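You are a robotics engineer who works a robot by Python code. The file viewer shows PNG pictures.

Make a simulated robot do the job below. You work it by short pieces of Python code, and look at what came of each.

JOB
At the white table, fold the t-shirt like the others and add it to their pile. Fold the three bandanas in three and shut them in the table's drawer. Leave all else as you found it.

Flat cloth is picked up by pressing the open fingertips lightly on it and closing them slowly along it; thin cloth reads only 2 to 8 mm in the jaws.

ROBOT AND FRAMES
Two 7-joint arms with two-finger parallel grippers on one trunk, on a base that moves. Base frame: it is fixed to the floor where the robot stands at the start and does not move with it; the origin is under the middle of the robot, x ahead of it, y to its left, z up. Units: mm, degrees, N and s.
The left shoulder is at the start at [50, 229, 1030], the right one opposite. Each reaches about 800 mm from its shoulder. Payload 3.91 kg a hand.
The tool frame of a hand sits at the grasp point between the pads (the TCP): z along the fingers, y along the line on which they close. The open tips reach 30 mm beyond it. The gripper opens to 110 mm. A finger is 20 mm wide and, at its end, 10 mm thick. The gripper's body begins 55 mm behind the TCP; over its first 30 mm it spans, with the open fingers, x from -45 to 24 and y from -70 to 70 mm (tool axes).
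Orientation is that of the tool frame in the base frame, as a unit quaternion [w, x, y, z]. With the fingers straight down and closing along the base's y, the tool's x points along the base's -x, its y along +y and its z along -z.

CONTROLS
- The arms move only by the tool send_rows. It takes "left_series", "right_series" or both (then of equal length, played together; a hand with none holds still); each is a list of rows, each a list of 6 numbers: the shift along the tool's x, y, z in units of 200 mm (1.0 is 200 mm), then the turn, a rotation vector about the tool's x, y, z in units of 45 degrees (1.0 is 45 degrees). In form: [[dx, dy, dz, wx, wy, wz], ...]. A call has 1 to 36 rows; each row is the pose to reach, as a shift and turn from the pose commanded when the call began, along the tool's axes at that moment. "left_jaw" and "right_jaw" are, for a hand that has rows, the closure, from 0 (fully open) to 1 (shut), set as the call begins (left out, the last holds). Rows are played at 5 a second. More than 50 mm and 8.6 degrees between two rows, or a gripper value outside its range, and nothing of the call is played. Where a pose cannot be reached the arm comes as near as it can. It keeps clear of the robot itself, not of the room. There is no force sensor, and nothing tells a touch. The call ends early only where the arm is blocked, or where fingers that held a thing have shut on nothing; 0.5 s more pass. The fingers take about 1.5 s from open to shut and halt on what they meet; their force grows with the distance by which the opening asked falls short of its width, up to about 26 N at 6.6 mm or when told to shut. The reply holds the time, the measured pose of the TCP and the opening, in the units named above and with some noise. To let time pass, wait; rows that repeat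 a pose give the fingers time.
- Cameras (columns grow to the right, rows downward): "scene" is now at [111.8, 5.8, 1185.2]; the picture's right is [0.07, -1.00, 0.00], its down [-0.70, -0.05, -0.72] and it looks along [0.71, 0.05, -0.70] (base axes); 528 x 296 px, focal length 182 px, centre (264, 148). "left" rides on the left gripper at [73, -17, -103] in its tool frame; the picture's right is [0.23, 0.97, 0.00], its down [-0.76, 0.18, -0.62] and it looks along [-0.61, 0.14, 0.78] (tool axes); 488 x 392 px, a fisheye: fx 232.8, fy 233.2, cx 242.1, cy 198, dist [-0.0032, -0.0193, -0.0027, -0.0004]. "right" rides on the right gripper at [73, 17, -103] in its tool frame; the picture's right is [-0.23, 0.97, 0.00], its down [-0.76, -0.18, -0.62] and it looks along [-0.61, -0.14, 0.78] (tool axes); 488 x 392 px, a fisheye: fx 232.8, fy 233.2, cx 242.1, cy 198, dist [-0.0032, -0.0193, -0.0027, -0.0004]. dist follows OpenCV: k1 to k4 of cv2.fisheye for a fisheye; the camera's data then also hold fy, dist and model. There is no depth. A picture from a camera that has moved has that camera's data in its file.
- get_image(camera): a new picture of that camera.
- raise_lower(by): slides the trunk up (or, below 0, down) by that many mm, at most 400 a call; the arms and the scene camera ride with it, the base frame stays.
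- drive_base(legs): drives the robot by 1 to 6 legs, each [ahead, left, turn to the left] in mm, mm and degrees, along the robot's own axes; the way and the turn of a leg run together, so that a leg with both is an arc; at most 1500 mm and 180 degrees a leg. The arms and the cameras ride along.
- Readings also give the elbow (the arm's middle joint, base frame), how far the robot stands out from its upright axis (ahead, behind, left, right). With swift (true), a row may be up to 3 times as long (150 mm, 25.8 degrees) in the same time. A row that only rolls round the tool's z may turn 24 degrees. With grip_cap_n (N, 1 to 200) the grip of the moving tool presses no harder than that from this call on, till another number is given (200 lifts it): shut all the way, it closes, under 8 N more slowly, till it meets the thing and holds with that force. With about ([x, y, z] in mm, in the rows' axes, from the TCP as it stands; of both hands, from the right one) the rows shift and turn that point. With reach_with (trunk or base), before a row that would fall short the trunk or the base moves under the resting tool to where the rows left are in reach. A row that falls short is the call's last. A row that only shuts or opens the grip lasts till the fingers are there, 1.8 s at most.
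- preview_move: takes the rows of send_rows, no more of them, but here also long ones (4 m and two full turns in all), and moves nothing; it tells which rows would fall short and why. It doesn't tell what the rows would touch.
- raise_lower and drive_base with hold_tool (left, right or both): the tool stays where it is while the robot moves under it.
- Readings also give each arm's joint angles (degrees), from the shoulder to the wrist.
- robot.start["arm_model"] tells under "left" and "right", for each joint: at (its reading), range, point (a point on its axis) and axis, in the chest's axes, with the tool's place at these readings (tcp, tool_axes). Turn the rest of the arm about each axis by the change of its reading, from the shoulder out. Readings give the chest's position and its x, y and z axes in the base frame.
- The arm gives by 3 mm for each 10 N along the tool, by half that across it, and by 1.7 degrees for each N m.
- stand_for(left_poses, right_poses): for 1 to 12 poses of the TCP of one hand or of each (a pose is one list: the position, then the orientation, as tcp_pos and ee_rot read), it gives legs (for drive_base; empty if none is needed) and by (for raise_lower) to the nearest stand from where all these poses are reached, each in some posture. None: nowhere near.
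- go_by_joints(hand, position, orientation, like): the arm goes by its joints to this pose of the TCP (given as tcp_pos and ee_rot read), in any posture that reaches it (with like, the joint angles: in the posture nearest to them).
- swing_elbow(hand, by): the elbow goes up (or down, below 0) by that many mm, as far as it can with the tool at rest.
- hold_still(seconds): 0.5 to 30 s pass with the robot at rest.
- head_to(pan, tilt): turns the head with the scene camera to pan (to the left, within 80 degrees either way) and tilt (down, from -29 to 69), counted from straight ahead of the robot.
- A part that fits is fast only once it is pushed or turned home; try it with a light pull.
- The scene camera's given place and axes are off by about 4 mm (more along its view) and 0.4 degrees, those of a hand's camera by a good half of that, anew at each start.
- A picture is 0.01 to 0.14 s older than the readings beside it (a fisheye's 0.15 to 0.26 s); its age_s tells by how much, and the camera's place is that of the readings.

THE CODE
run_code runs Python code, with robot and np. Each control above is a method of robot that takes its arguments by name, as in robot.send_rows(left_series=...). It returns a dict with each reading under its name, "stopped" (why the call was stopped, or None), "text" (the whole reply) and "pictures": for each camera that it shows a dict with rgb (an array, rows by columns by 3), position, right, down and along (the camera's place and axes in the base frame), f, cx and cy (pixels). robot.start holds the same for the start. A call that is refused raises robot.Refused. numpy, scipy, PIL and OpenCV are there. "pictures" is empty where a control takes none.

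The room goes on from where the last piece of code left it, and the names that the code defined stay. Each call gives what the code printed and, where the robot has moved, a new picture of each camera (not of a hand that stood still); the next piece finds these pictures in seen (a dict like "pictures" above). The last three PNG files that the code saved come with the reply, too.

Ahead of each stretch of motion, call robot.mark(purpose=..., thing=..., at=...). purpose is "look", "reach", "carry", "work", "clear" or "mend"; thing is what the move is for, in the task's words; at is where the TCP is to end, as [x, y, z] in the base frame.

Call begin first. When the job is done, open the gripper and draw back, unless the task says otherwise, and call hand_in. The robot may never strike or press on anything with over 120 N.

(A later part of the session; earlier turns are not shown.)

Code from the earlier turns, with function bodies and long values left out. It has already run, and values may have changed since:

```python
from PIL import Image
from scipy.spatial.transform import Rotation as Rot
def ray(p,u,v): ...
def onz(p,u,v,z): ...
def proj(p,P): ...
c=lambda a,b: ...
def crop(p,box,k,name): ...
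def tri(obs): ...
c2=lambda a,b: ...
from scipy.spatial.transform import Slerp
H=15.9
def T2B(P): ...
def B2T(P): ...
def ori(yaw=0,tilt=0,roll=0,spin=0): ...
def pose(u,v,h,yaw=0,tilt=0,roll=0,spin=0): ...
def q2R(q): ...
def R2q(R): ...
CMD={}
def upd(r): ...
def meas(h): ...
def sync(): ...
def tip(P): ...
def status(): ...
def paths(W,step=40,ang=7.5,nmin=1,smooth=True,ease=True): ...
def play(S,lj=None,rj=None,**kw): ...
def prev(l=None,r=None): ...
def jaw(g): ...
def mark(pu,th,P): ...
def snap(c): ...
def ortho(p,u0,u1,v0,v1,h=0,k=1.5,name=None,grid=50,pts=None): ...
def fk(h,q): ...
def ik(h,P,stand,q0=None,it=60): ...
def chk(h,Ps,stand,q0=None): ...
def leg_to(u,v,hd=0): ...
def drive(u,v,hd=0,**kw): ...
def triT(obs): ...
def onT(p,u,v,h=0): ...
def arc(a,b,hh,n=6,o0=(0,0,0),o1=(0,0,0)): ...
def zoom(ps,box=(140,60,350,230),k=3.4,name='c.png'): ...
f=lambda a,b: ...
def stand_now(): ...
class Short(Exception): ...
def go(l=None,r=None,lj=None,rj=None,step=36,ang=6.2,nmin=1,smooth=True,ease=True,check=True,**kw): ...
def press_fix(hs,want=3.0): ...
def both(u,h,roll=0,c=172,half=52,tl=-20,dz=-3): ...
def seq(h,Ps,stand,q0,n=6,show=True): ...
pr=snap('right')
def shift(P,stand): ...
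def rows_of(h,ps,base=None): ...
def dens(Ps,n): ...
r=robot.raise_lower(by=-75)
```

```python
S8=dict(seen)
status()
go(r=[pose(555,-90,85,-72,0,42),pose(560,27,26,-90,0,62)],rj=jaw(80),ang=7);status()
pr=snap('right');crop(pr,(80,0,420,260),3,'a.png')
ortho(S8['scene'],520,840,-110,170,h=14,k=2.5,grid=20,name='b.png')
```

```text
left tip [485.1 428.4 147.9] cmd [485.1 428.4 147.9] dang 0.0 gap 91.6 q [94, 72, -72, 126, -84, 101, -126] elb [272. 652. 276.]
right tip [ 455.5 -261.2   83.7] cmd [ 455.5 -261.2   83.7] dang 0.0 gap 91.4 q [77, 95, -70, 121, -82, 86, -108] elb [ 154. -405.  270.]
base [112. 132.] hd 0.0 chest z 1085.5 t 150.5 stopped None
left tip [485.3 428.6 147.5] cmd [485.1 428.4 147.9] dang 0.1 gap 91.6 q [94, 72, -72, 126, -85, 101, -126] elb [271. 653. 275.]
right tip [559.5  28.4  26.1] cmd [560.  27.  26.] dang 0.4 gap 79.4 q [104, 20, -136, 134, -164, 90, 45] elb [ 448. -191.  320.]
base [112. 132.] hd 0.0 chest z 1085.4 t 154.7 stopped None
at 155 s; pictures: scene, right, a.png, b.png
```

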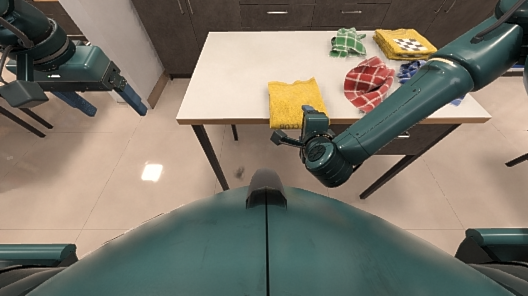

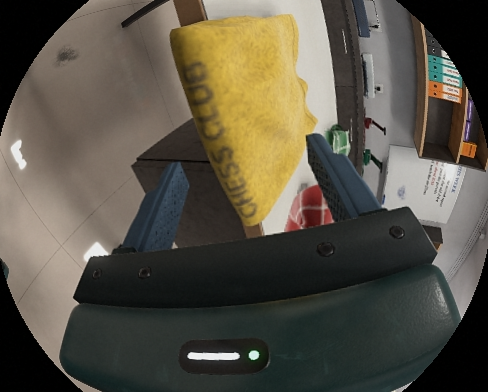

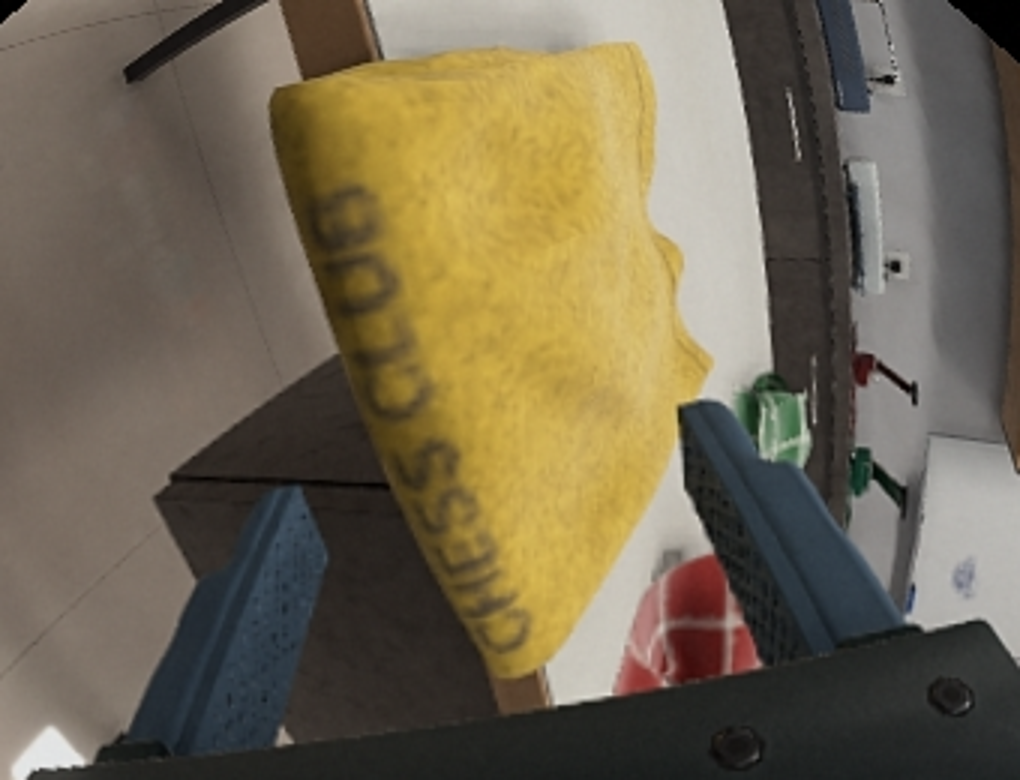

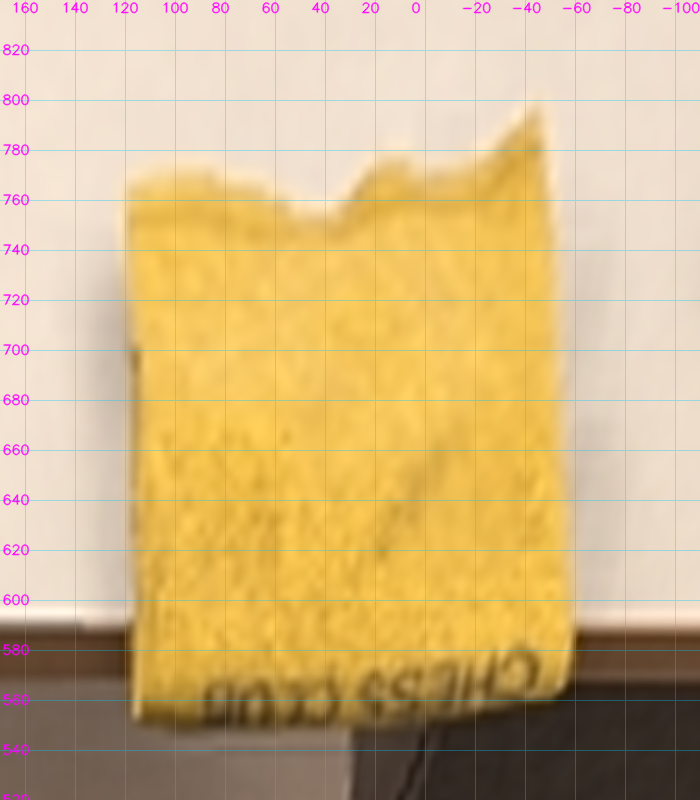

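```python
for hh in (-4,0):
    print(hh,onT(pr,80+382/3-.5,55/3-.5,hh),onT(pr,80+549/3-.5,700/3-.5,hh))
print(onT(pr,80+272/3,100/3,0),onT(pr,80+385/3,480/3,0),onT(pr,80+385/3,480/3,-8))
```

```text
-4 [608.3 128.4  -4. ] [604.8 -99.5  -4. ]
0 [602.5 127.3   0. ] [599.1 -92.1   0. ]
[561.1 119.5   0. ] [557.3  28.6   0. ] [565.5  23.1  -8. ]
at 155 s; pictures: none, as the robot has not moved
```

```python
go(r=[pose(572,28,11,-90,0,60),pose(608,28,9,-90,0,59)],step=14);status()
p_a=snap('right')
go(r=CMD['right'],rj=1,nmin=2,grip_cap_n=200);status()
p_b=snap('right');zoom([p_a,p_b],box=(80,0,420,260),k=2.1)
```

```text
left tip [485.3 428.5 147.5] cmd [485.1 428.4 147.9] dang 0.1 gap 91.6 q [94, 72, -72, 126, -85, 101, -126] elb [271. 653. 275.]
right tip [608.7  30.    9.3] cmd [608.  28.   9.] dang 0.2 gap 79.4 q [104, 22, -135, 124, -162, 79, 40] elb [ 446. -197.  318.]
base [112. 132.] hd 0.0 chest z 1085.4 t 155.9 stopped None
left tip [485.3 428.5 147.5] cmd [485.1 428.4 147.9] dang 0.1 gap 91.6 q [94, 72, -72, 126, -85, 101, -126] elb [271. 653. 275.]
right tip [608.7  29.9   9.5] cmd [608.  28.   9.] dang 0.2 gap 7.7 q [104, 22, -135, 124, -162, 79, 40] elb [ 446. -197.  318.]
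base [112. 132.] hd 0.0 chest z 1085.4 t 157.9 stopped None
at 158 s; pictures: scene, right, c.png
```

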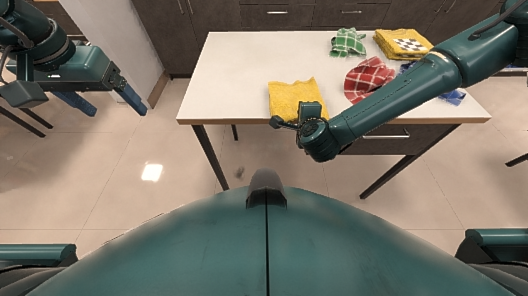

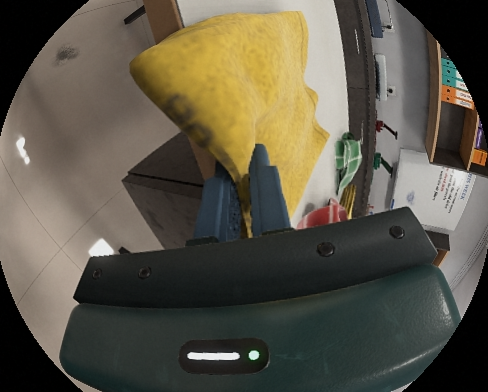

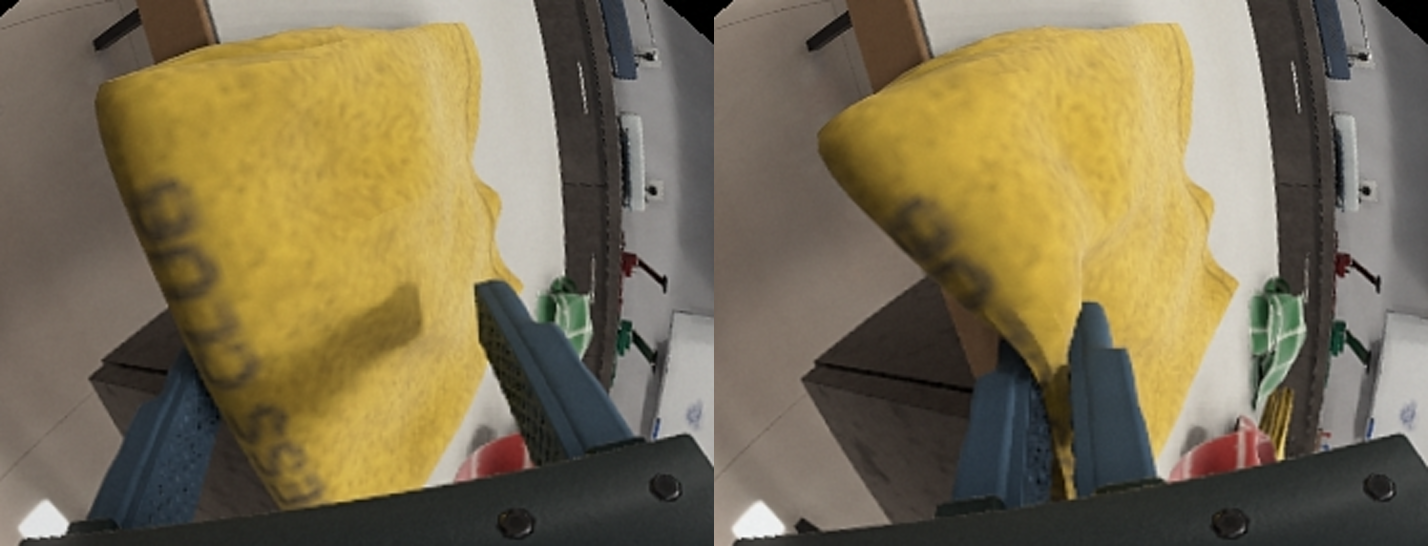

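```python
mark('carry','the t-shirt',pose(610,-110,220,-270,0,0))
go(r=[pose(618,26,50,-90,0,50),pose(628,10,125,-90,0,30),pose(615,-40,205,-90,0,2)],step=28,ang=5);status()
p_a=snap('right');s_a=snap('scene');l_a=snap('left')
crop(s_a,(220,20,420,170),6,'a.png');crop(l_a,(0,60,200,260),4,'b.png')
```

```text
left tip [485.2 428.5 147.5] cmd [485.1 428.4 147.9] dang 0.1 gap 91.6 q [94, 72, -73, 126, -85, 101, -126] elb [271. 653. 275.]
right tip [615.6 -38.1 205. ] cmd [615. -40. 205.] dang 0.3 gap 7.4 q [125, 31, -114, 83, -61, 89, -44] elb [ 387. -241.  414.]
base [112. 132.] hd 0.0 chest z 1085.5 t 160.9 stopped None
at 163 s; pictures: scene, right, a.png, b.png
```

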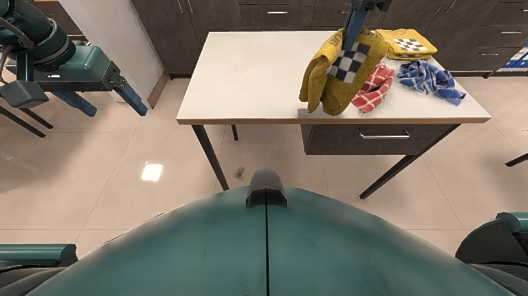

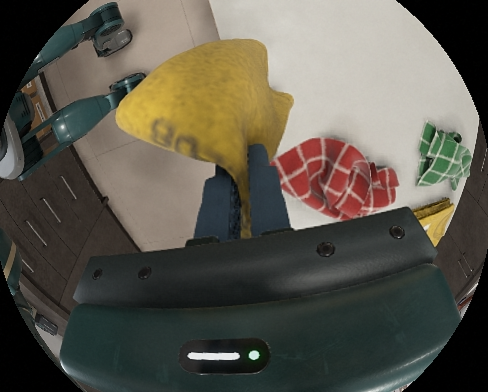

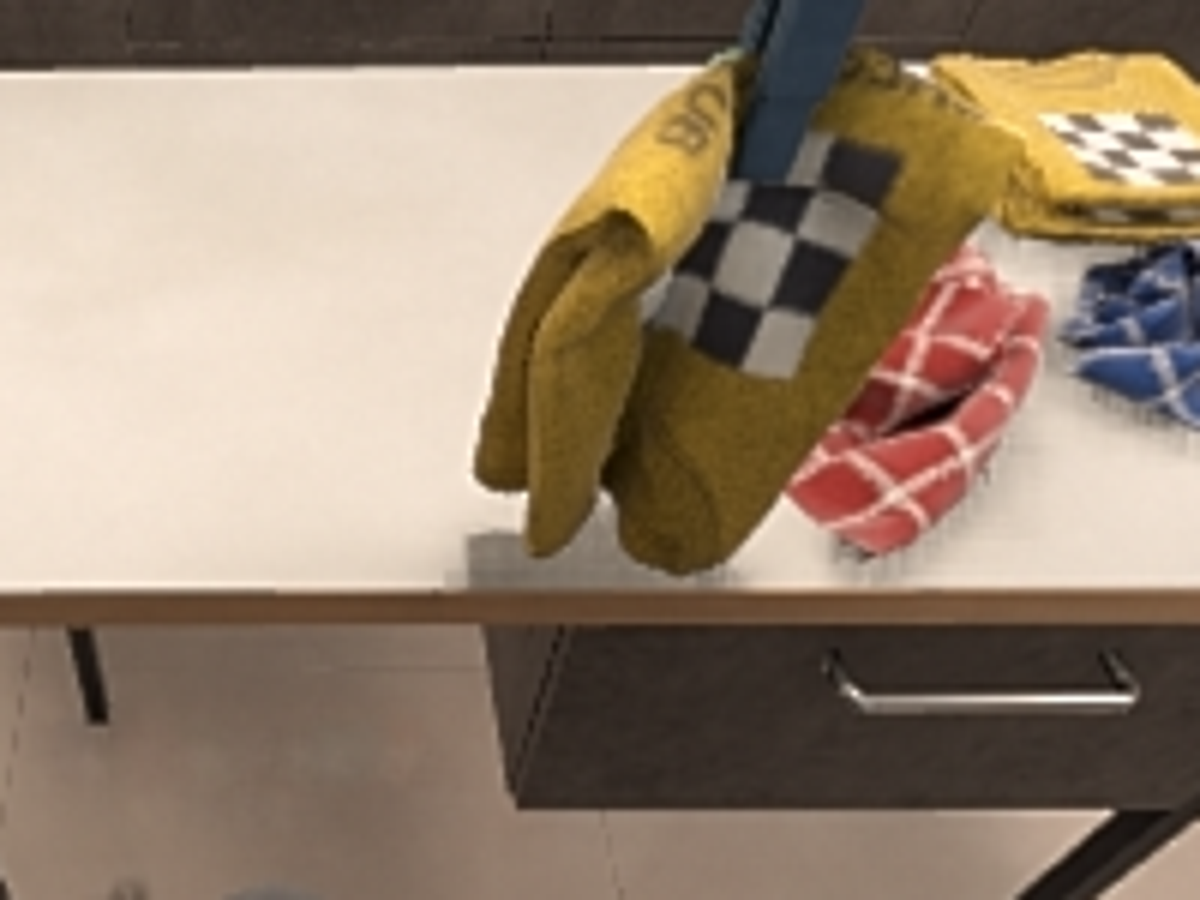

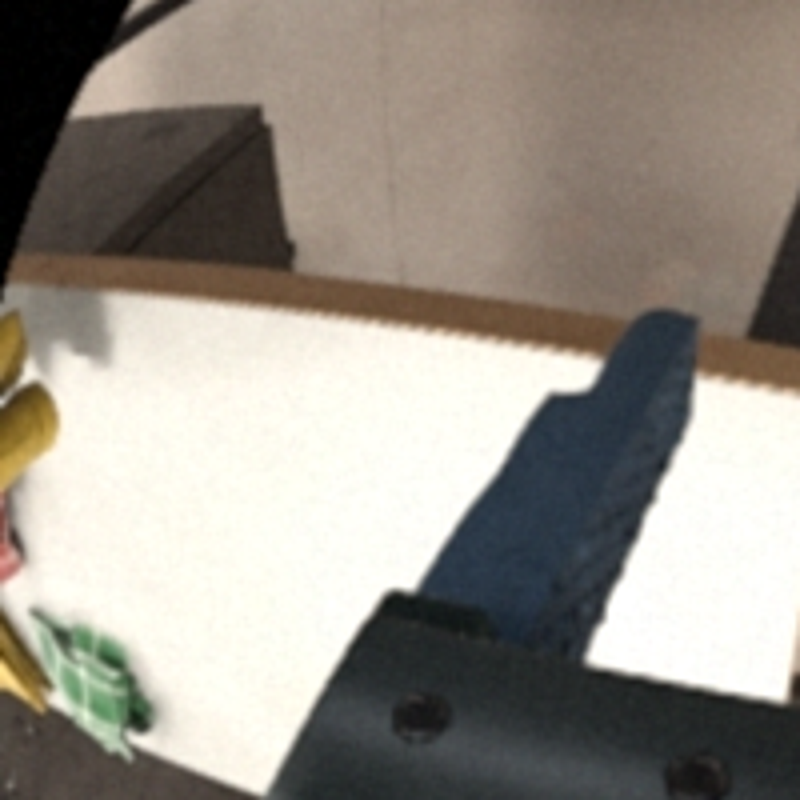

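```python
go(r=[pose(612,-50,222,-135,0,0),pose(612,-55,225,-200,0,0),pose(625,-80,240,-262,0,-4),pose(720,-130,265,-270,0,-35),pose(770,-170,260,-270,0,-55)],ang=7);status()
p_a=snap('right');s_a=snap('scene')
crop(s_a,(220,0,480,150),5,'a.png')
```

```text
left tip [485.3 428.5 147.5] cmd [485.1 428.4 147.9] dang 0.1 gap 91.6 q [94, 72, -72, 126, -84, 101, -126] elb [271. 653. 275.]
right tip [ 770.1 -168.1  260.1] cmd [ 770. -170.  260.] dang 0.3 gap 6.6 q [128, 50, -122, 91, -106, 46, 141] elb [ 332. -322.  385.]
base [112. 132.] hd 0.0 chest z 1085.2 t 170.1 stopped None
at 172 s; pictures: scene, right, a.png
```

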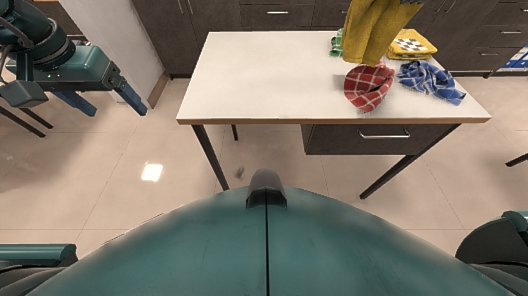

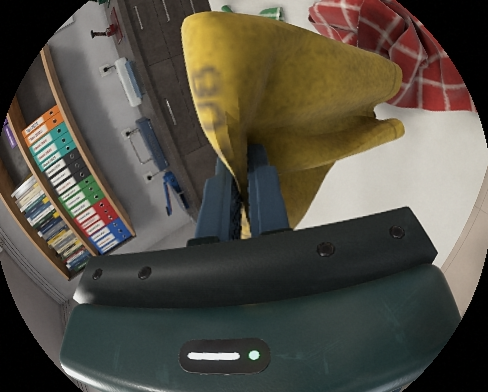

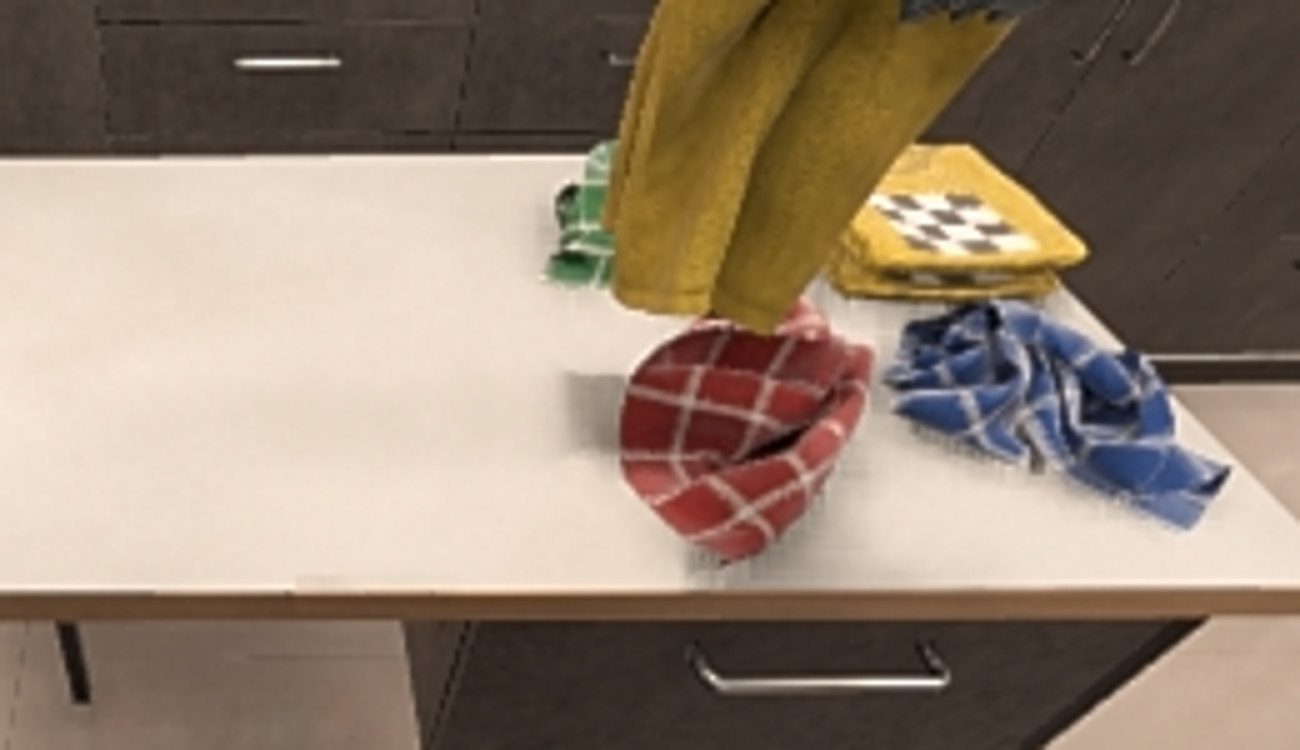

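```python
mark('carry','the t-shirt',pose(965,-467,50,-270,0,-62))
go(r=pose(790,-200,290,-270,0,-55))
drive(318,-80)
r=robot.head_to(pan=-28,tilt=36);upd(r);status()
s_a=snap('scene');p_a=snap('right');crop(s_a,(170,20,380,220),5,'a.png')
ortho(p_a,860,1220,-620,-300,h=33,k=2.5,grid=20,name='b.png')
```

```text
left tip [691.9 214.3 147.5] cmd [691.8 214.4 147.5] dang 0.0 gap 91.6 q [94, 72, -72, 126, -84, 101, -126] elb [478. 438. 275.]
right tip [ 997.6 -411.7  290. ] cmd [ 997.5 -411.7  289.8] dang 0.0 gap 6.6 q [128, 49, -119, 82, -97, 47, 128] elb [ 543. -532.  386.]
base [312. -80.] hd 0.3 chest z 1085.3 t 177.9 stopped None
at 178 s; pictures: scene, right, left, a.png, b.png
```

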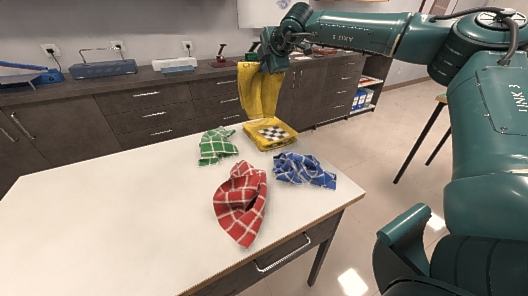

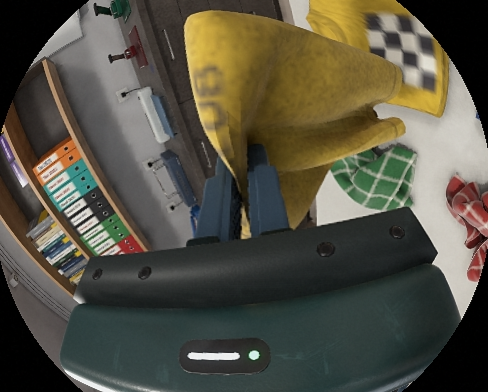

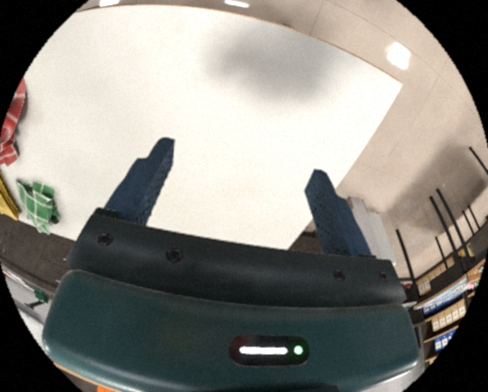

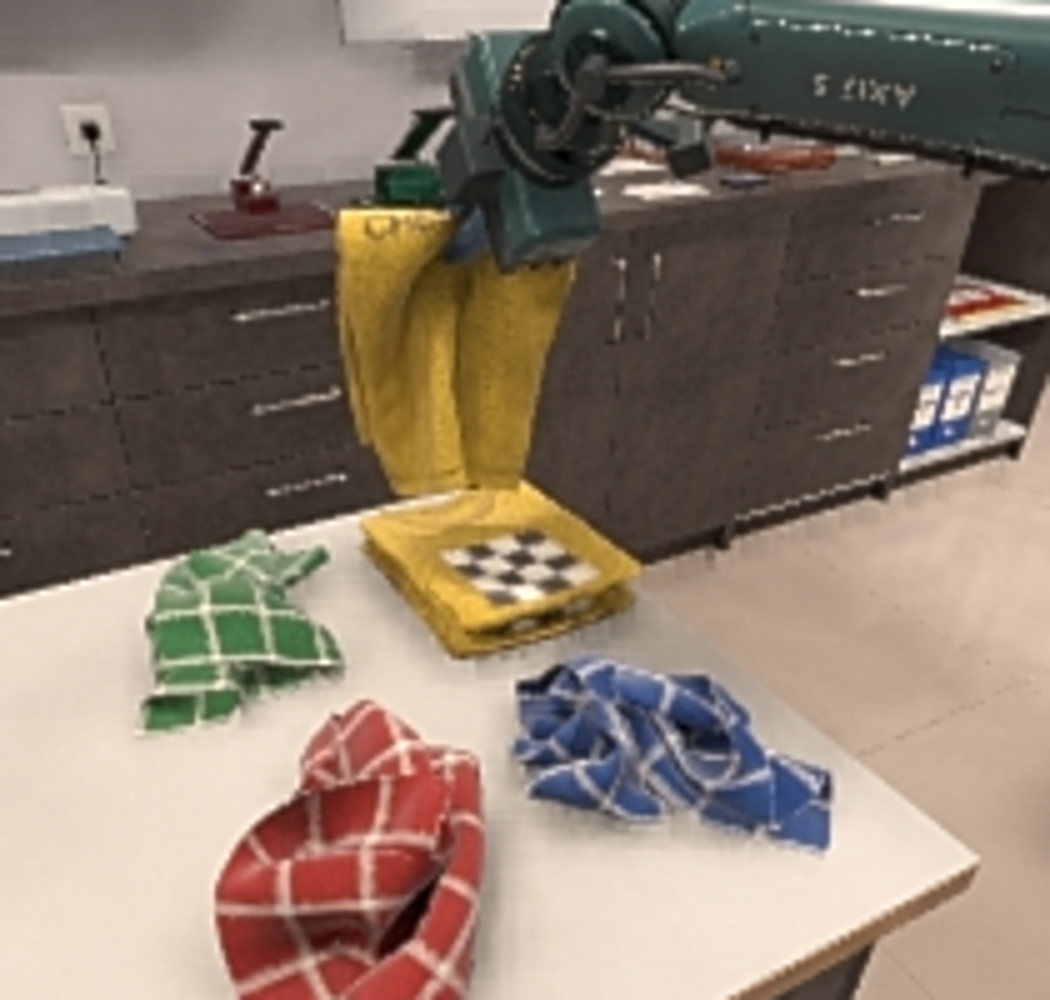

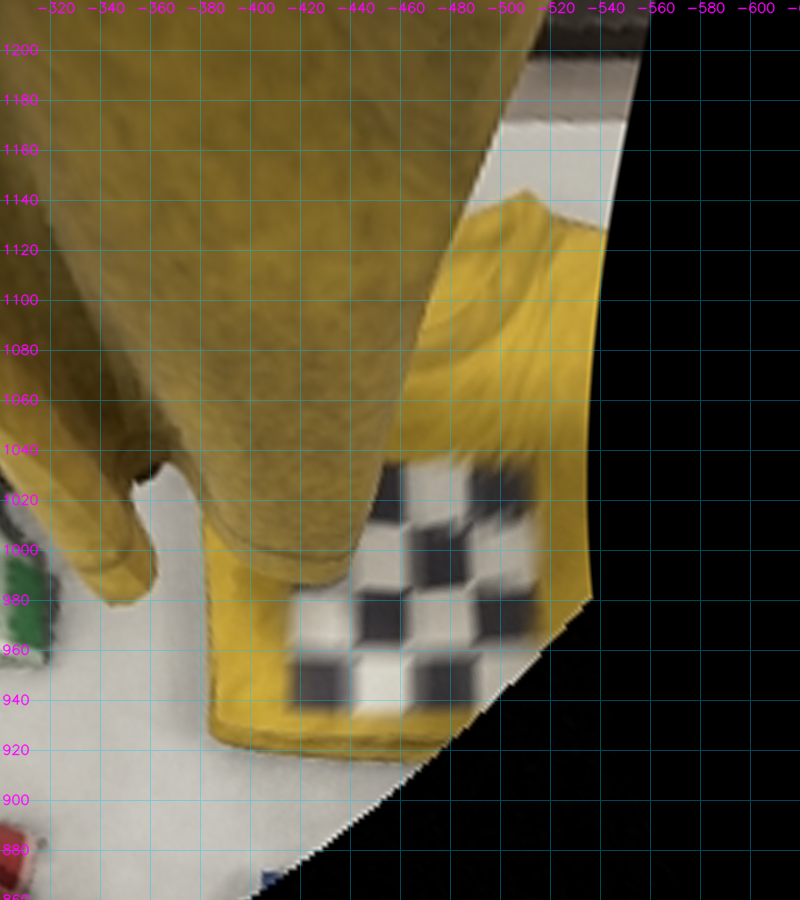

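```python
print(triT([(s_a,170+517/5,20+488/5),(p_a,401,70)]),triT([(s_a,170+397/5,20+493/5),(p_a,403,130)]))
print(triT([(s_a,170+470/5,20+490/5),(p_a,400,92)]))
crop(p_a,(160,0,440,260),4,'a.png')
B=[pose(1100,-450,260,-270,0,-60),pose(1175,-462,215,-270,0,-64),pose(1165,-464,190,-270,0,-64),pose(1040,-466,120,-270,0,-58),pose(968,-466,47,-270,0,-52),pose(900,-466,110,-270,0,-52)]
for sB in [(312,-80,25,1085),(340,-100,20,1085),(370,-120,0,1085),(350,-120,15,1085)]:
    print(sB);prev(r=dens([shift(P,sB) for P in B],3))
```

```text
(array([ 958.7, -447.9,  116.6]), [0.4, 0.4]) (array([ 966.1, -368.4,  118.4]), [16.9, 16.9])
(array([ 965.7, -418.3,  115.4]), [6.5, 6.5])
(312, -80, 25, 1085)
every row is in reach
(340, -100, 20, 1085)
every row is in reach
(370, -120, 0, 1085)
every row is in reach
(350, -120, 15, 1085)
every row is in reach
at 178 s; pictures: scene, a.png
```

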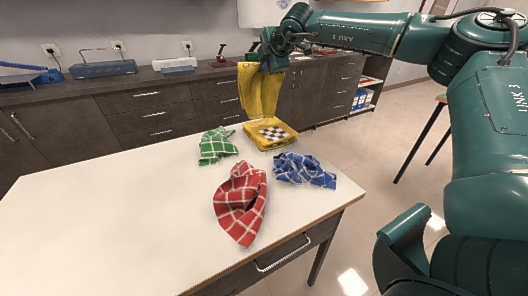

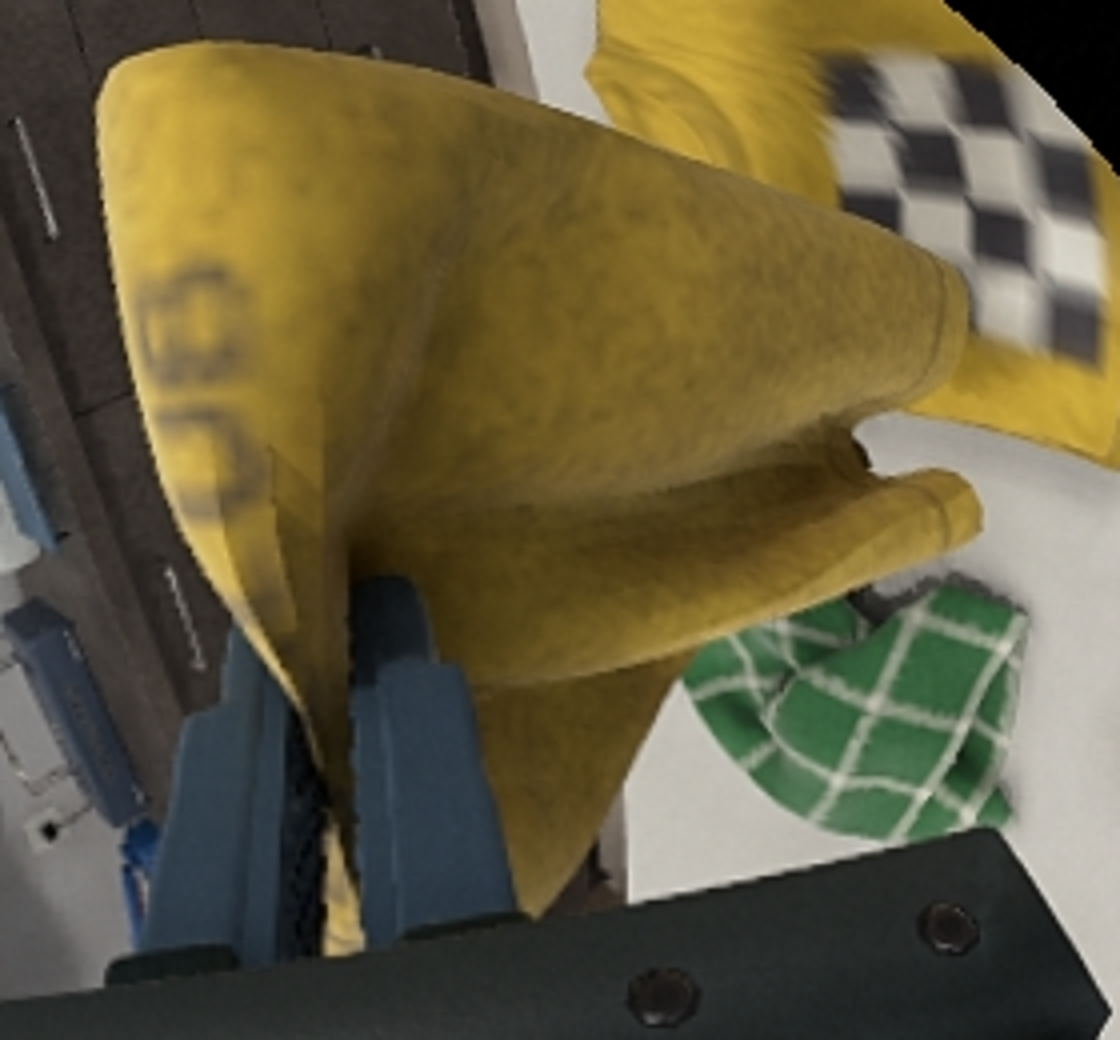

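```python
cr=CMD['right']
drive(340,-105,18,hold_tool='right');status()
r=robot.head_to(pan=-44,tilt=33);upd(r)
go(r=[pose(1100,-450,270,-270,0,-60),pose(1178,-464,222,-270,0,-64)],step=28);status()
s_a=snap('scene');p_a=snap('right');crop(s_a,(170,40,380,220),5,'a.png');crop(p_a,(160,0,460,260),4,'b.png')
```

```text
left tip [611.1 290.6 147.3] cmd [611.1 290.6 147.3] dang 0.0 gap 91.6 q [94, 72, -73, 126, -85, 101, -126] elb [339. 437. 275.]
right tip [ 998.1 -409.6  290.3] cmd [ 998.1 -409.6  290.3] dang 0.0 gap 6.6 q [144, 82, -120, 106, -113, 68, 132] elb [ 598. -584.  306.]
base [ 345. -106.] hd 18.0 chest z 1085.6 t 181.7 stopped None
left tip [611.2 290.6 147.2] cmd [611.1 290.6 147.3] dang 0.0 gap 91.6 q [94, 72, -73, 126, -85, 101, -126] elb [339. 437. 275.]
right tip [1177.6 -464.3  221.9] cmd [1178. -464.  222.] dang 0.1 gap 6.6 q [115, 63, -121, 62, -104, 28, 121] elb [ 684. -518.  320.]
base [ 345. -106.] hd 18.0 chest z 1085.6 t 186.1 stopped None
at 188 s; pictures: scene, right, left, a.png, b.png
```

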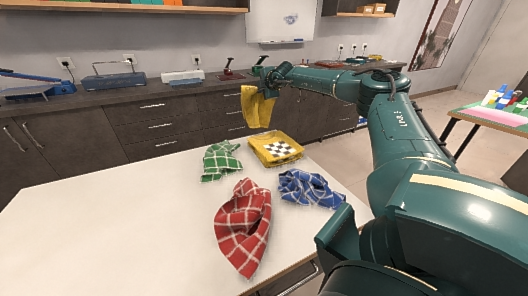

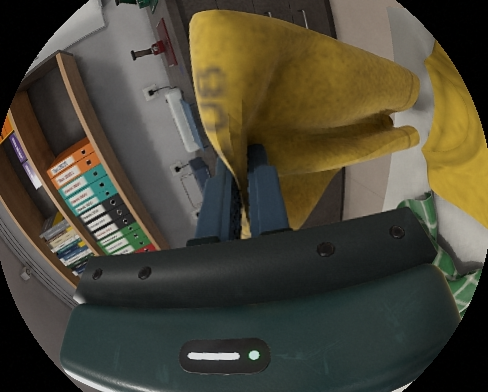

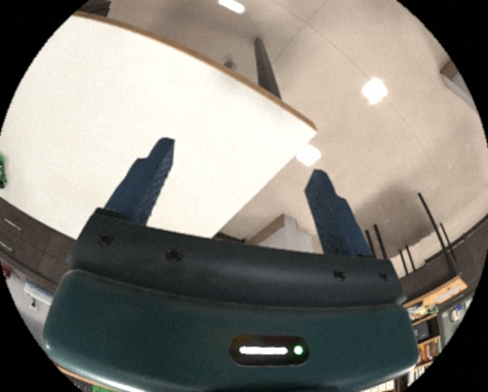

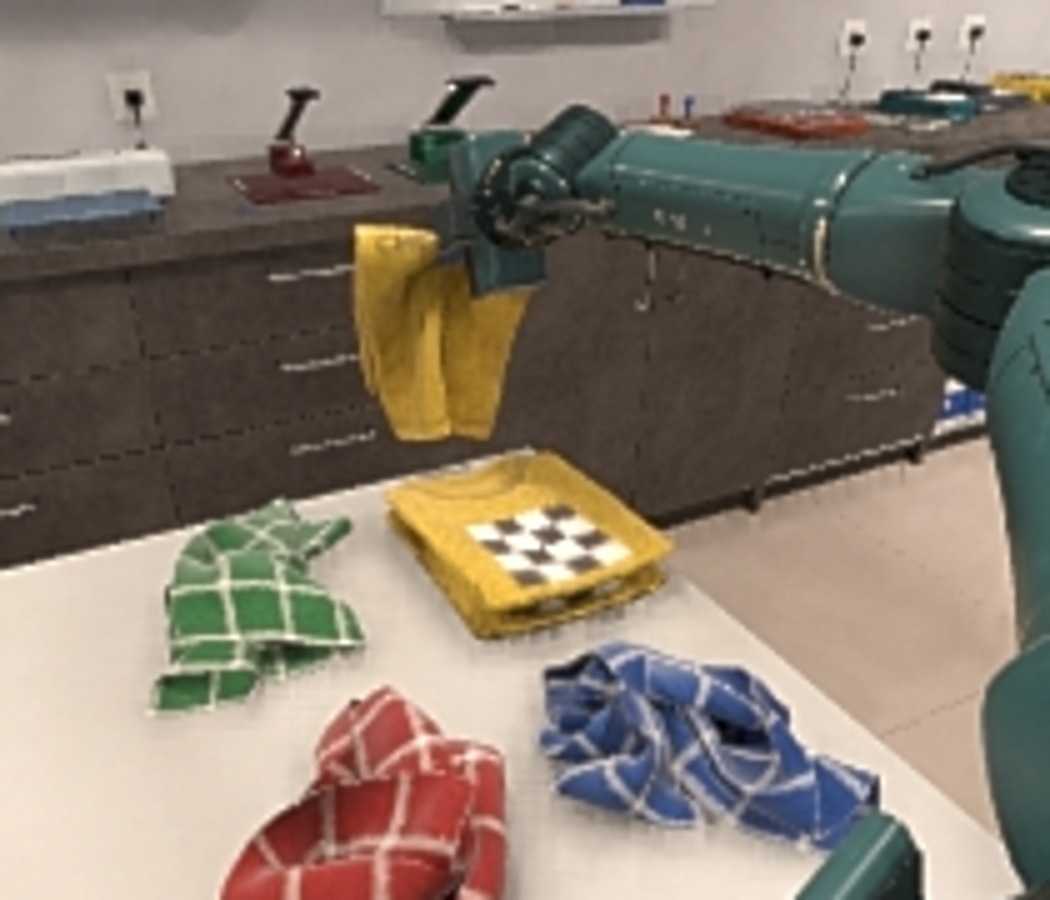

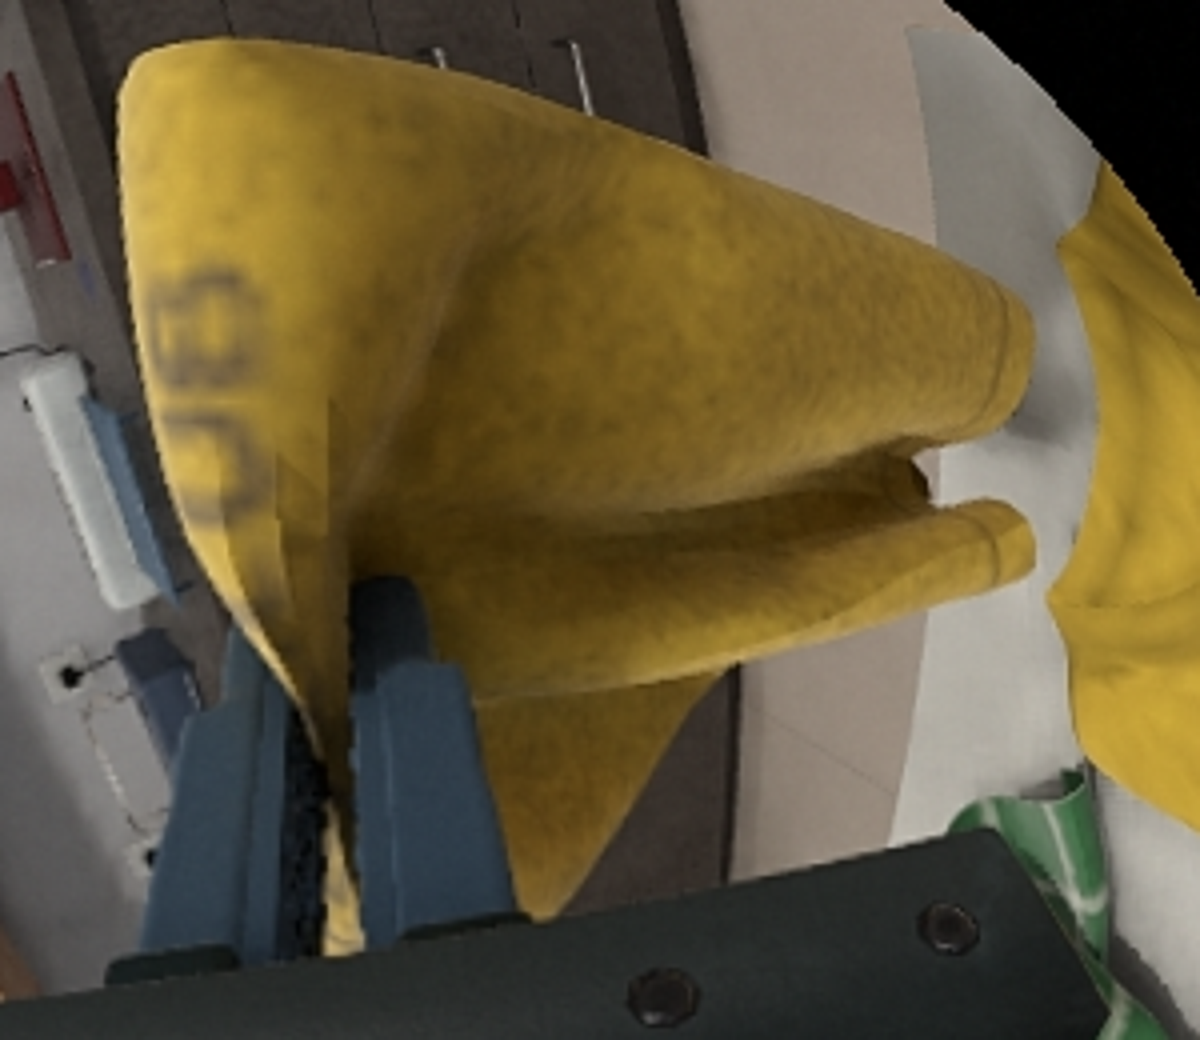

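```python
go(r=[pose(1162,-465,200,-270,0,-64),pose(1095,-466,193,-270,0,-63),pose(1030,-466,163,-270,0,-60),pose(985,-466,112,-270,0,-57),pose(972,-466,75,-270,0,-54)],step=22);status()
s_a=snap('scene');p_a=snap('right');crop(s_a,(200,80,340,200),8,'a.png');crop(p_a,(100,0,460,260),3,'b.png')
```

```text
left tip [611.2 290.6 147.3] cmd [611.1 290.6 147.3] dang 0.0 gap 91.6 q [94, 72, -72, 126, -85, 101, -126] elb [339. 437. 275.]
right tip [ 971.7 -466.4   75.5] cmd [ 972. -466.   75.] dang 0.3 gap 6.6 q [119, 100, -126, 113, -137, 43, 142] elb [ 531. -610.  233.]
base [ 345. -106.] hd 18.0 chest z 1085.4 t 191.0 stopped None
at 192 s; pictures: scene, right, a.png, b.png
```

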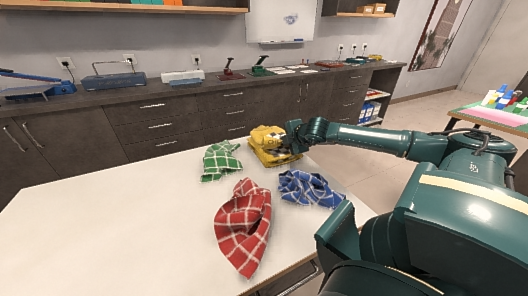

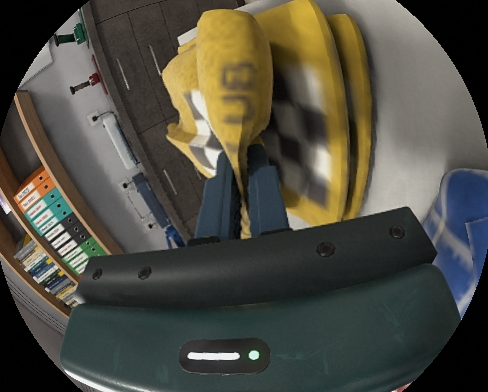

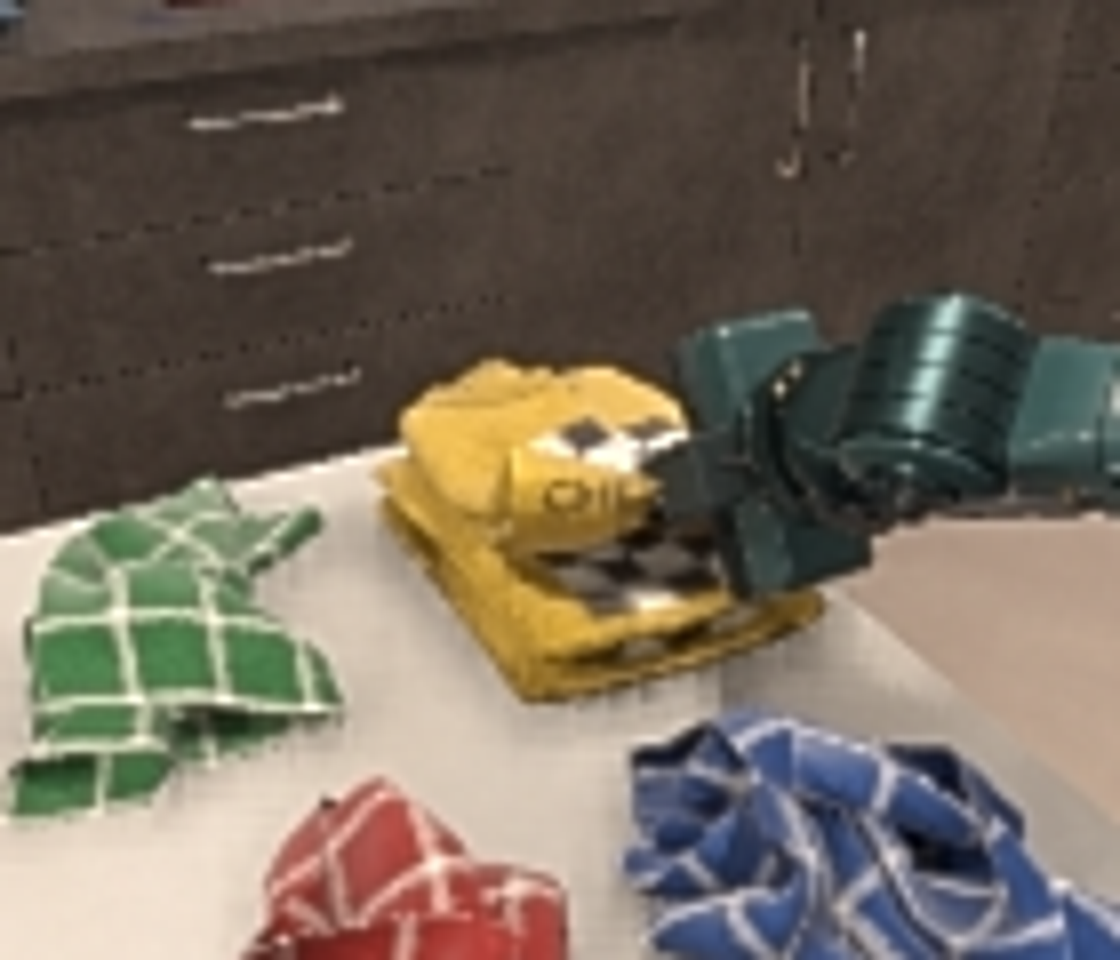

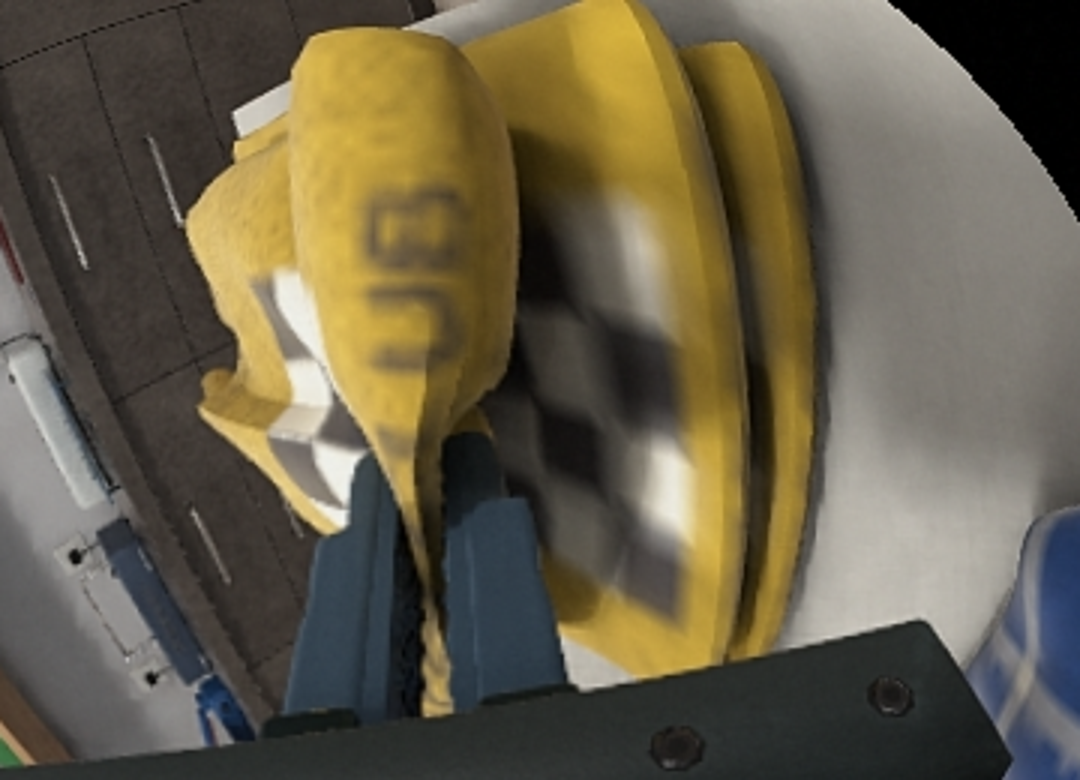

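```python
go(r=pose(966,-466,47,-270,0,-53),step=12)
mark('clear','the t-shirt',pose(900,-466,110,-270,0,-53))
go(r=[pose(964,-466,53,-270,0,-53),pose(935,-466,68,-270,0,-53),pose(895,-466,95,-270,0,-53)],rj=jaw(28),step=[3,14,20]);status()
p_a=snap('right');crop(p_a,(100,0,460,260),3,'b.png');crop(snap('scene'),(200,80,340,200),8,'a.png')
```

```text
left tip [611.2 290.6 147.3] cmd [611.1 290.6 147.3] dang 0.0 gap 91.6 q [94, 72, -72, 126, -85, 101, -126] elb [339. 437. 275.]
right tip [ 894.9 -466.4   95. ] cmd [ 895. -466.   95.] dang 0.3 gap 28.0 q [115, 114, -115, 128, -133, 52, 134] elb [ 458. -614.  208.]
base [ 345. -106.] hd 18.0 chest z 1085.4 t 195.1 stopped None
at 195 s; pictures: scene, right, b.png, a.png
```

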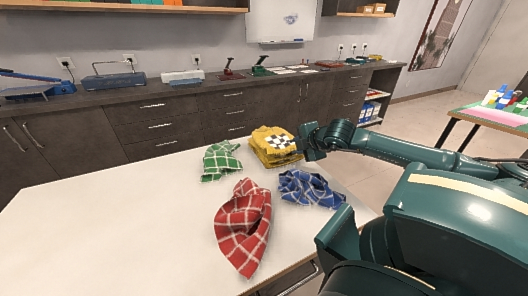

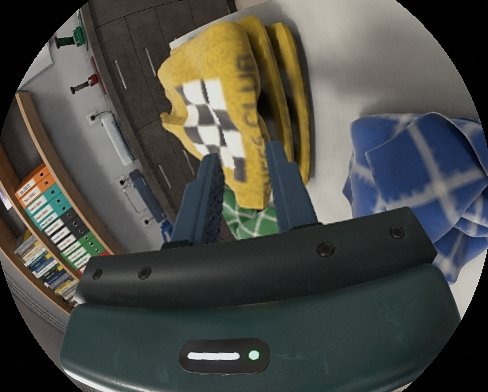

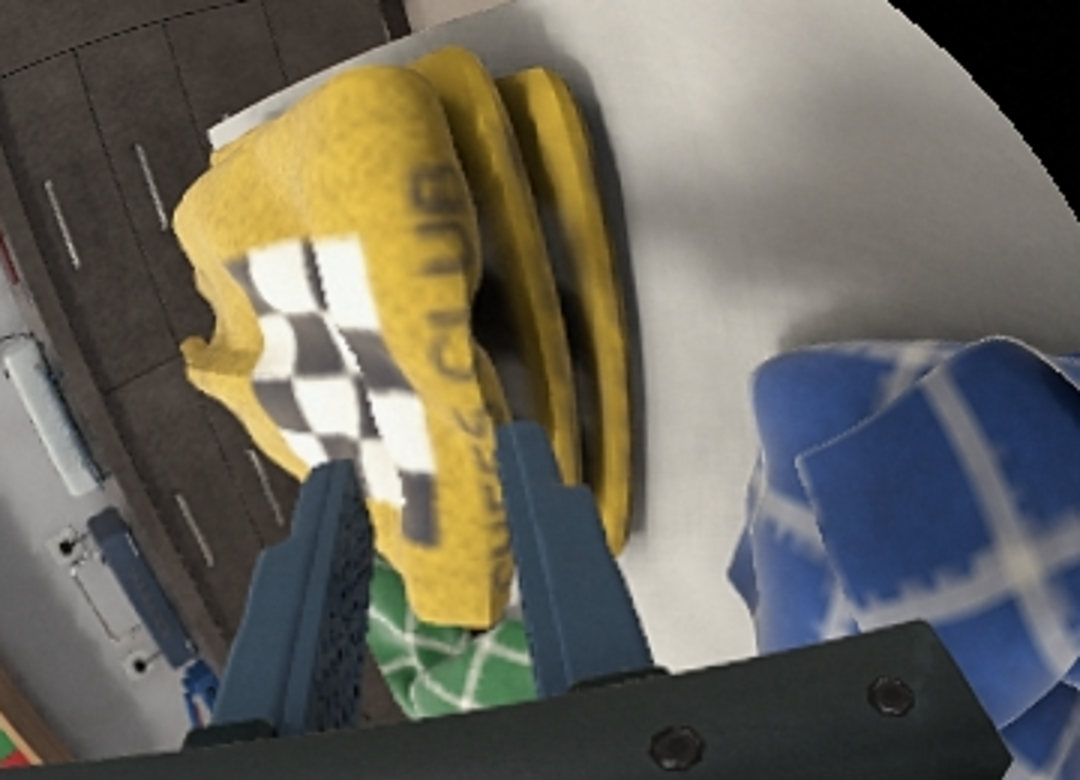

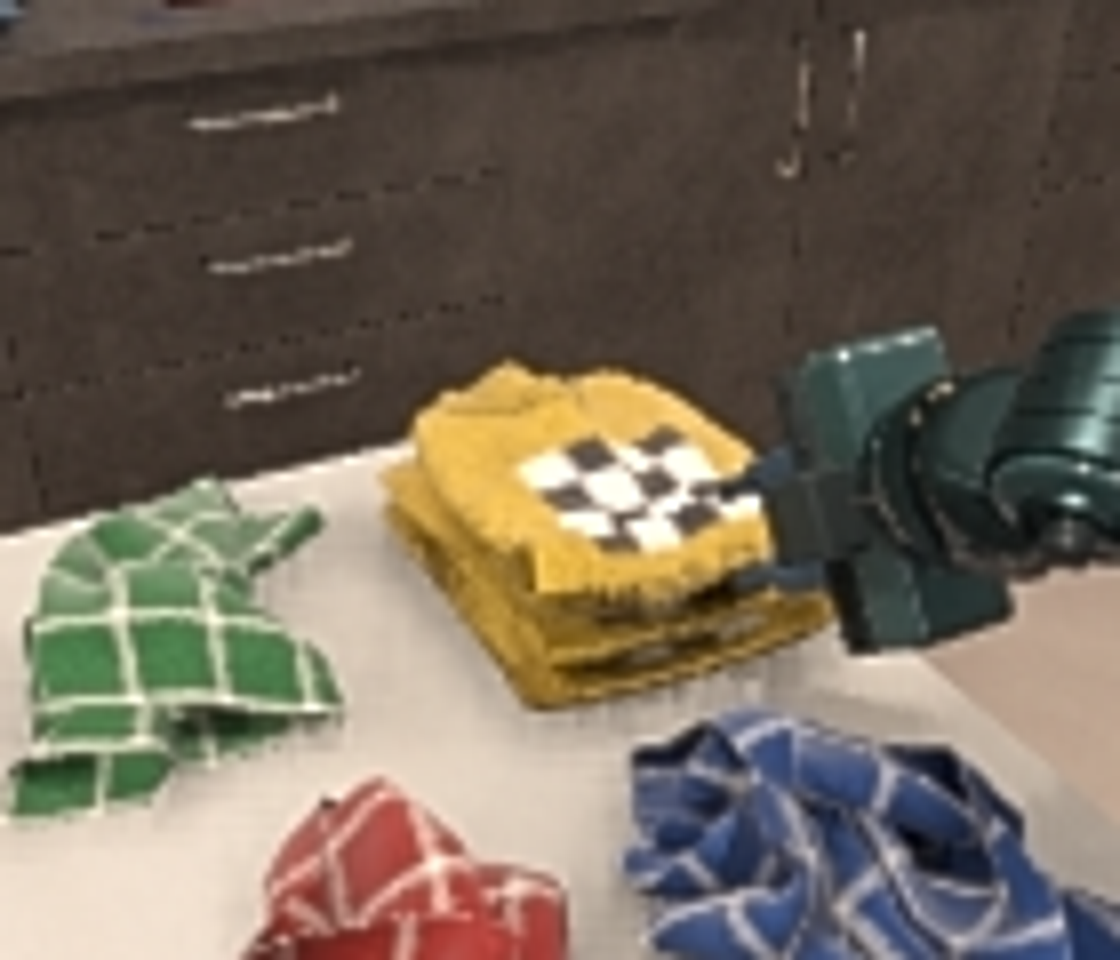

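```python
mark('work','the t-shirt',pose(1080,-466,125,-180,-30))
go(r=[pose(930,-466,150,-250,-8,-42),pose(1010,-466,150,-205,-24,-14),pose(1075,-466,125,-180,-30)],ang=7,rj=jaw(40));status()
p_b=snap('right');crop(p_b,(90,0,400,240),4,'b.png')
Image.fromarray(np.hstack([ortho(p_b,880,1180,-590,-340,h=hh,k=2.4,grid=20) for hh in (30,65)])).save('a.png')
```

```text
left tip [611.1 290.6 147.3] cmd [611.1 290.6 147.3] dang 0.0 gap 91.6 q [94, 72, -72, 126, -84, 101, -126] elb [339. 437. 275.]
right tip [1074.4 -466.5  125.5] cmd [1075. -466.  125.] dang 0.2 gap 40.0 q [106, 68, -104, 67, -94, 65, 19] elb [ 672. -535.  295.]
base [ 345. -106.] hd 18.0 chest z 1085.0 t 199.0 stopped None
at 199 s; pictures: scene, right, b.png, a.png
```

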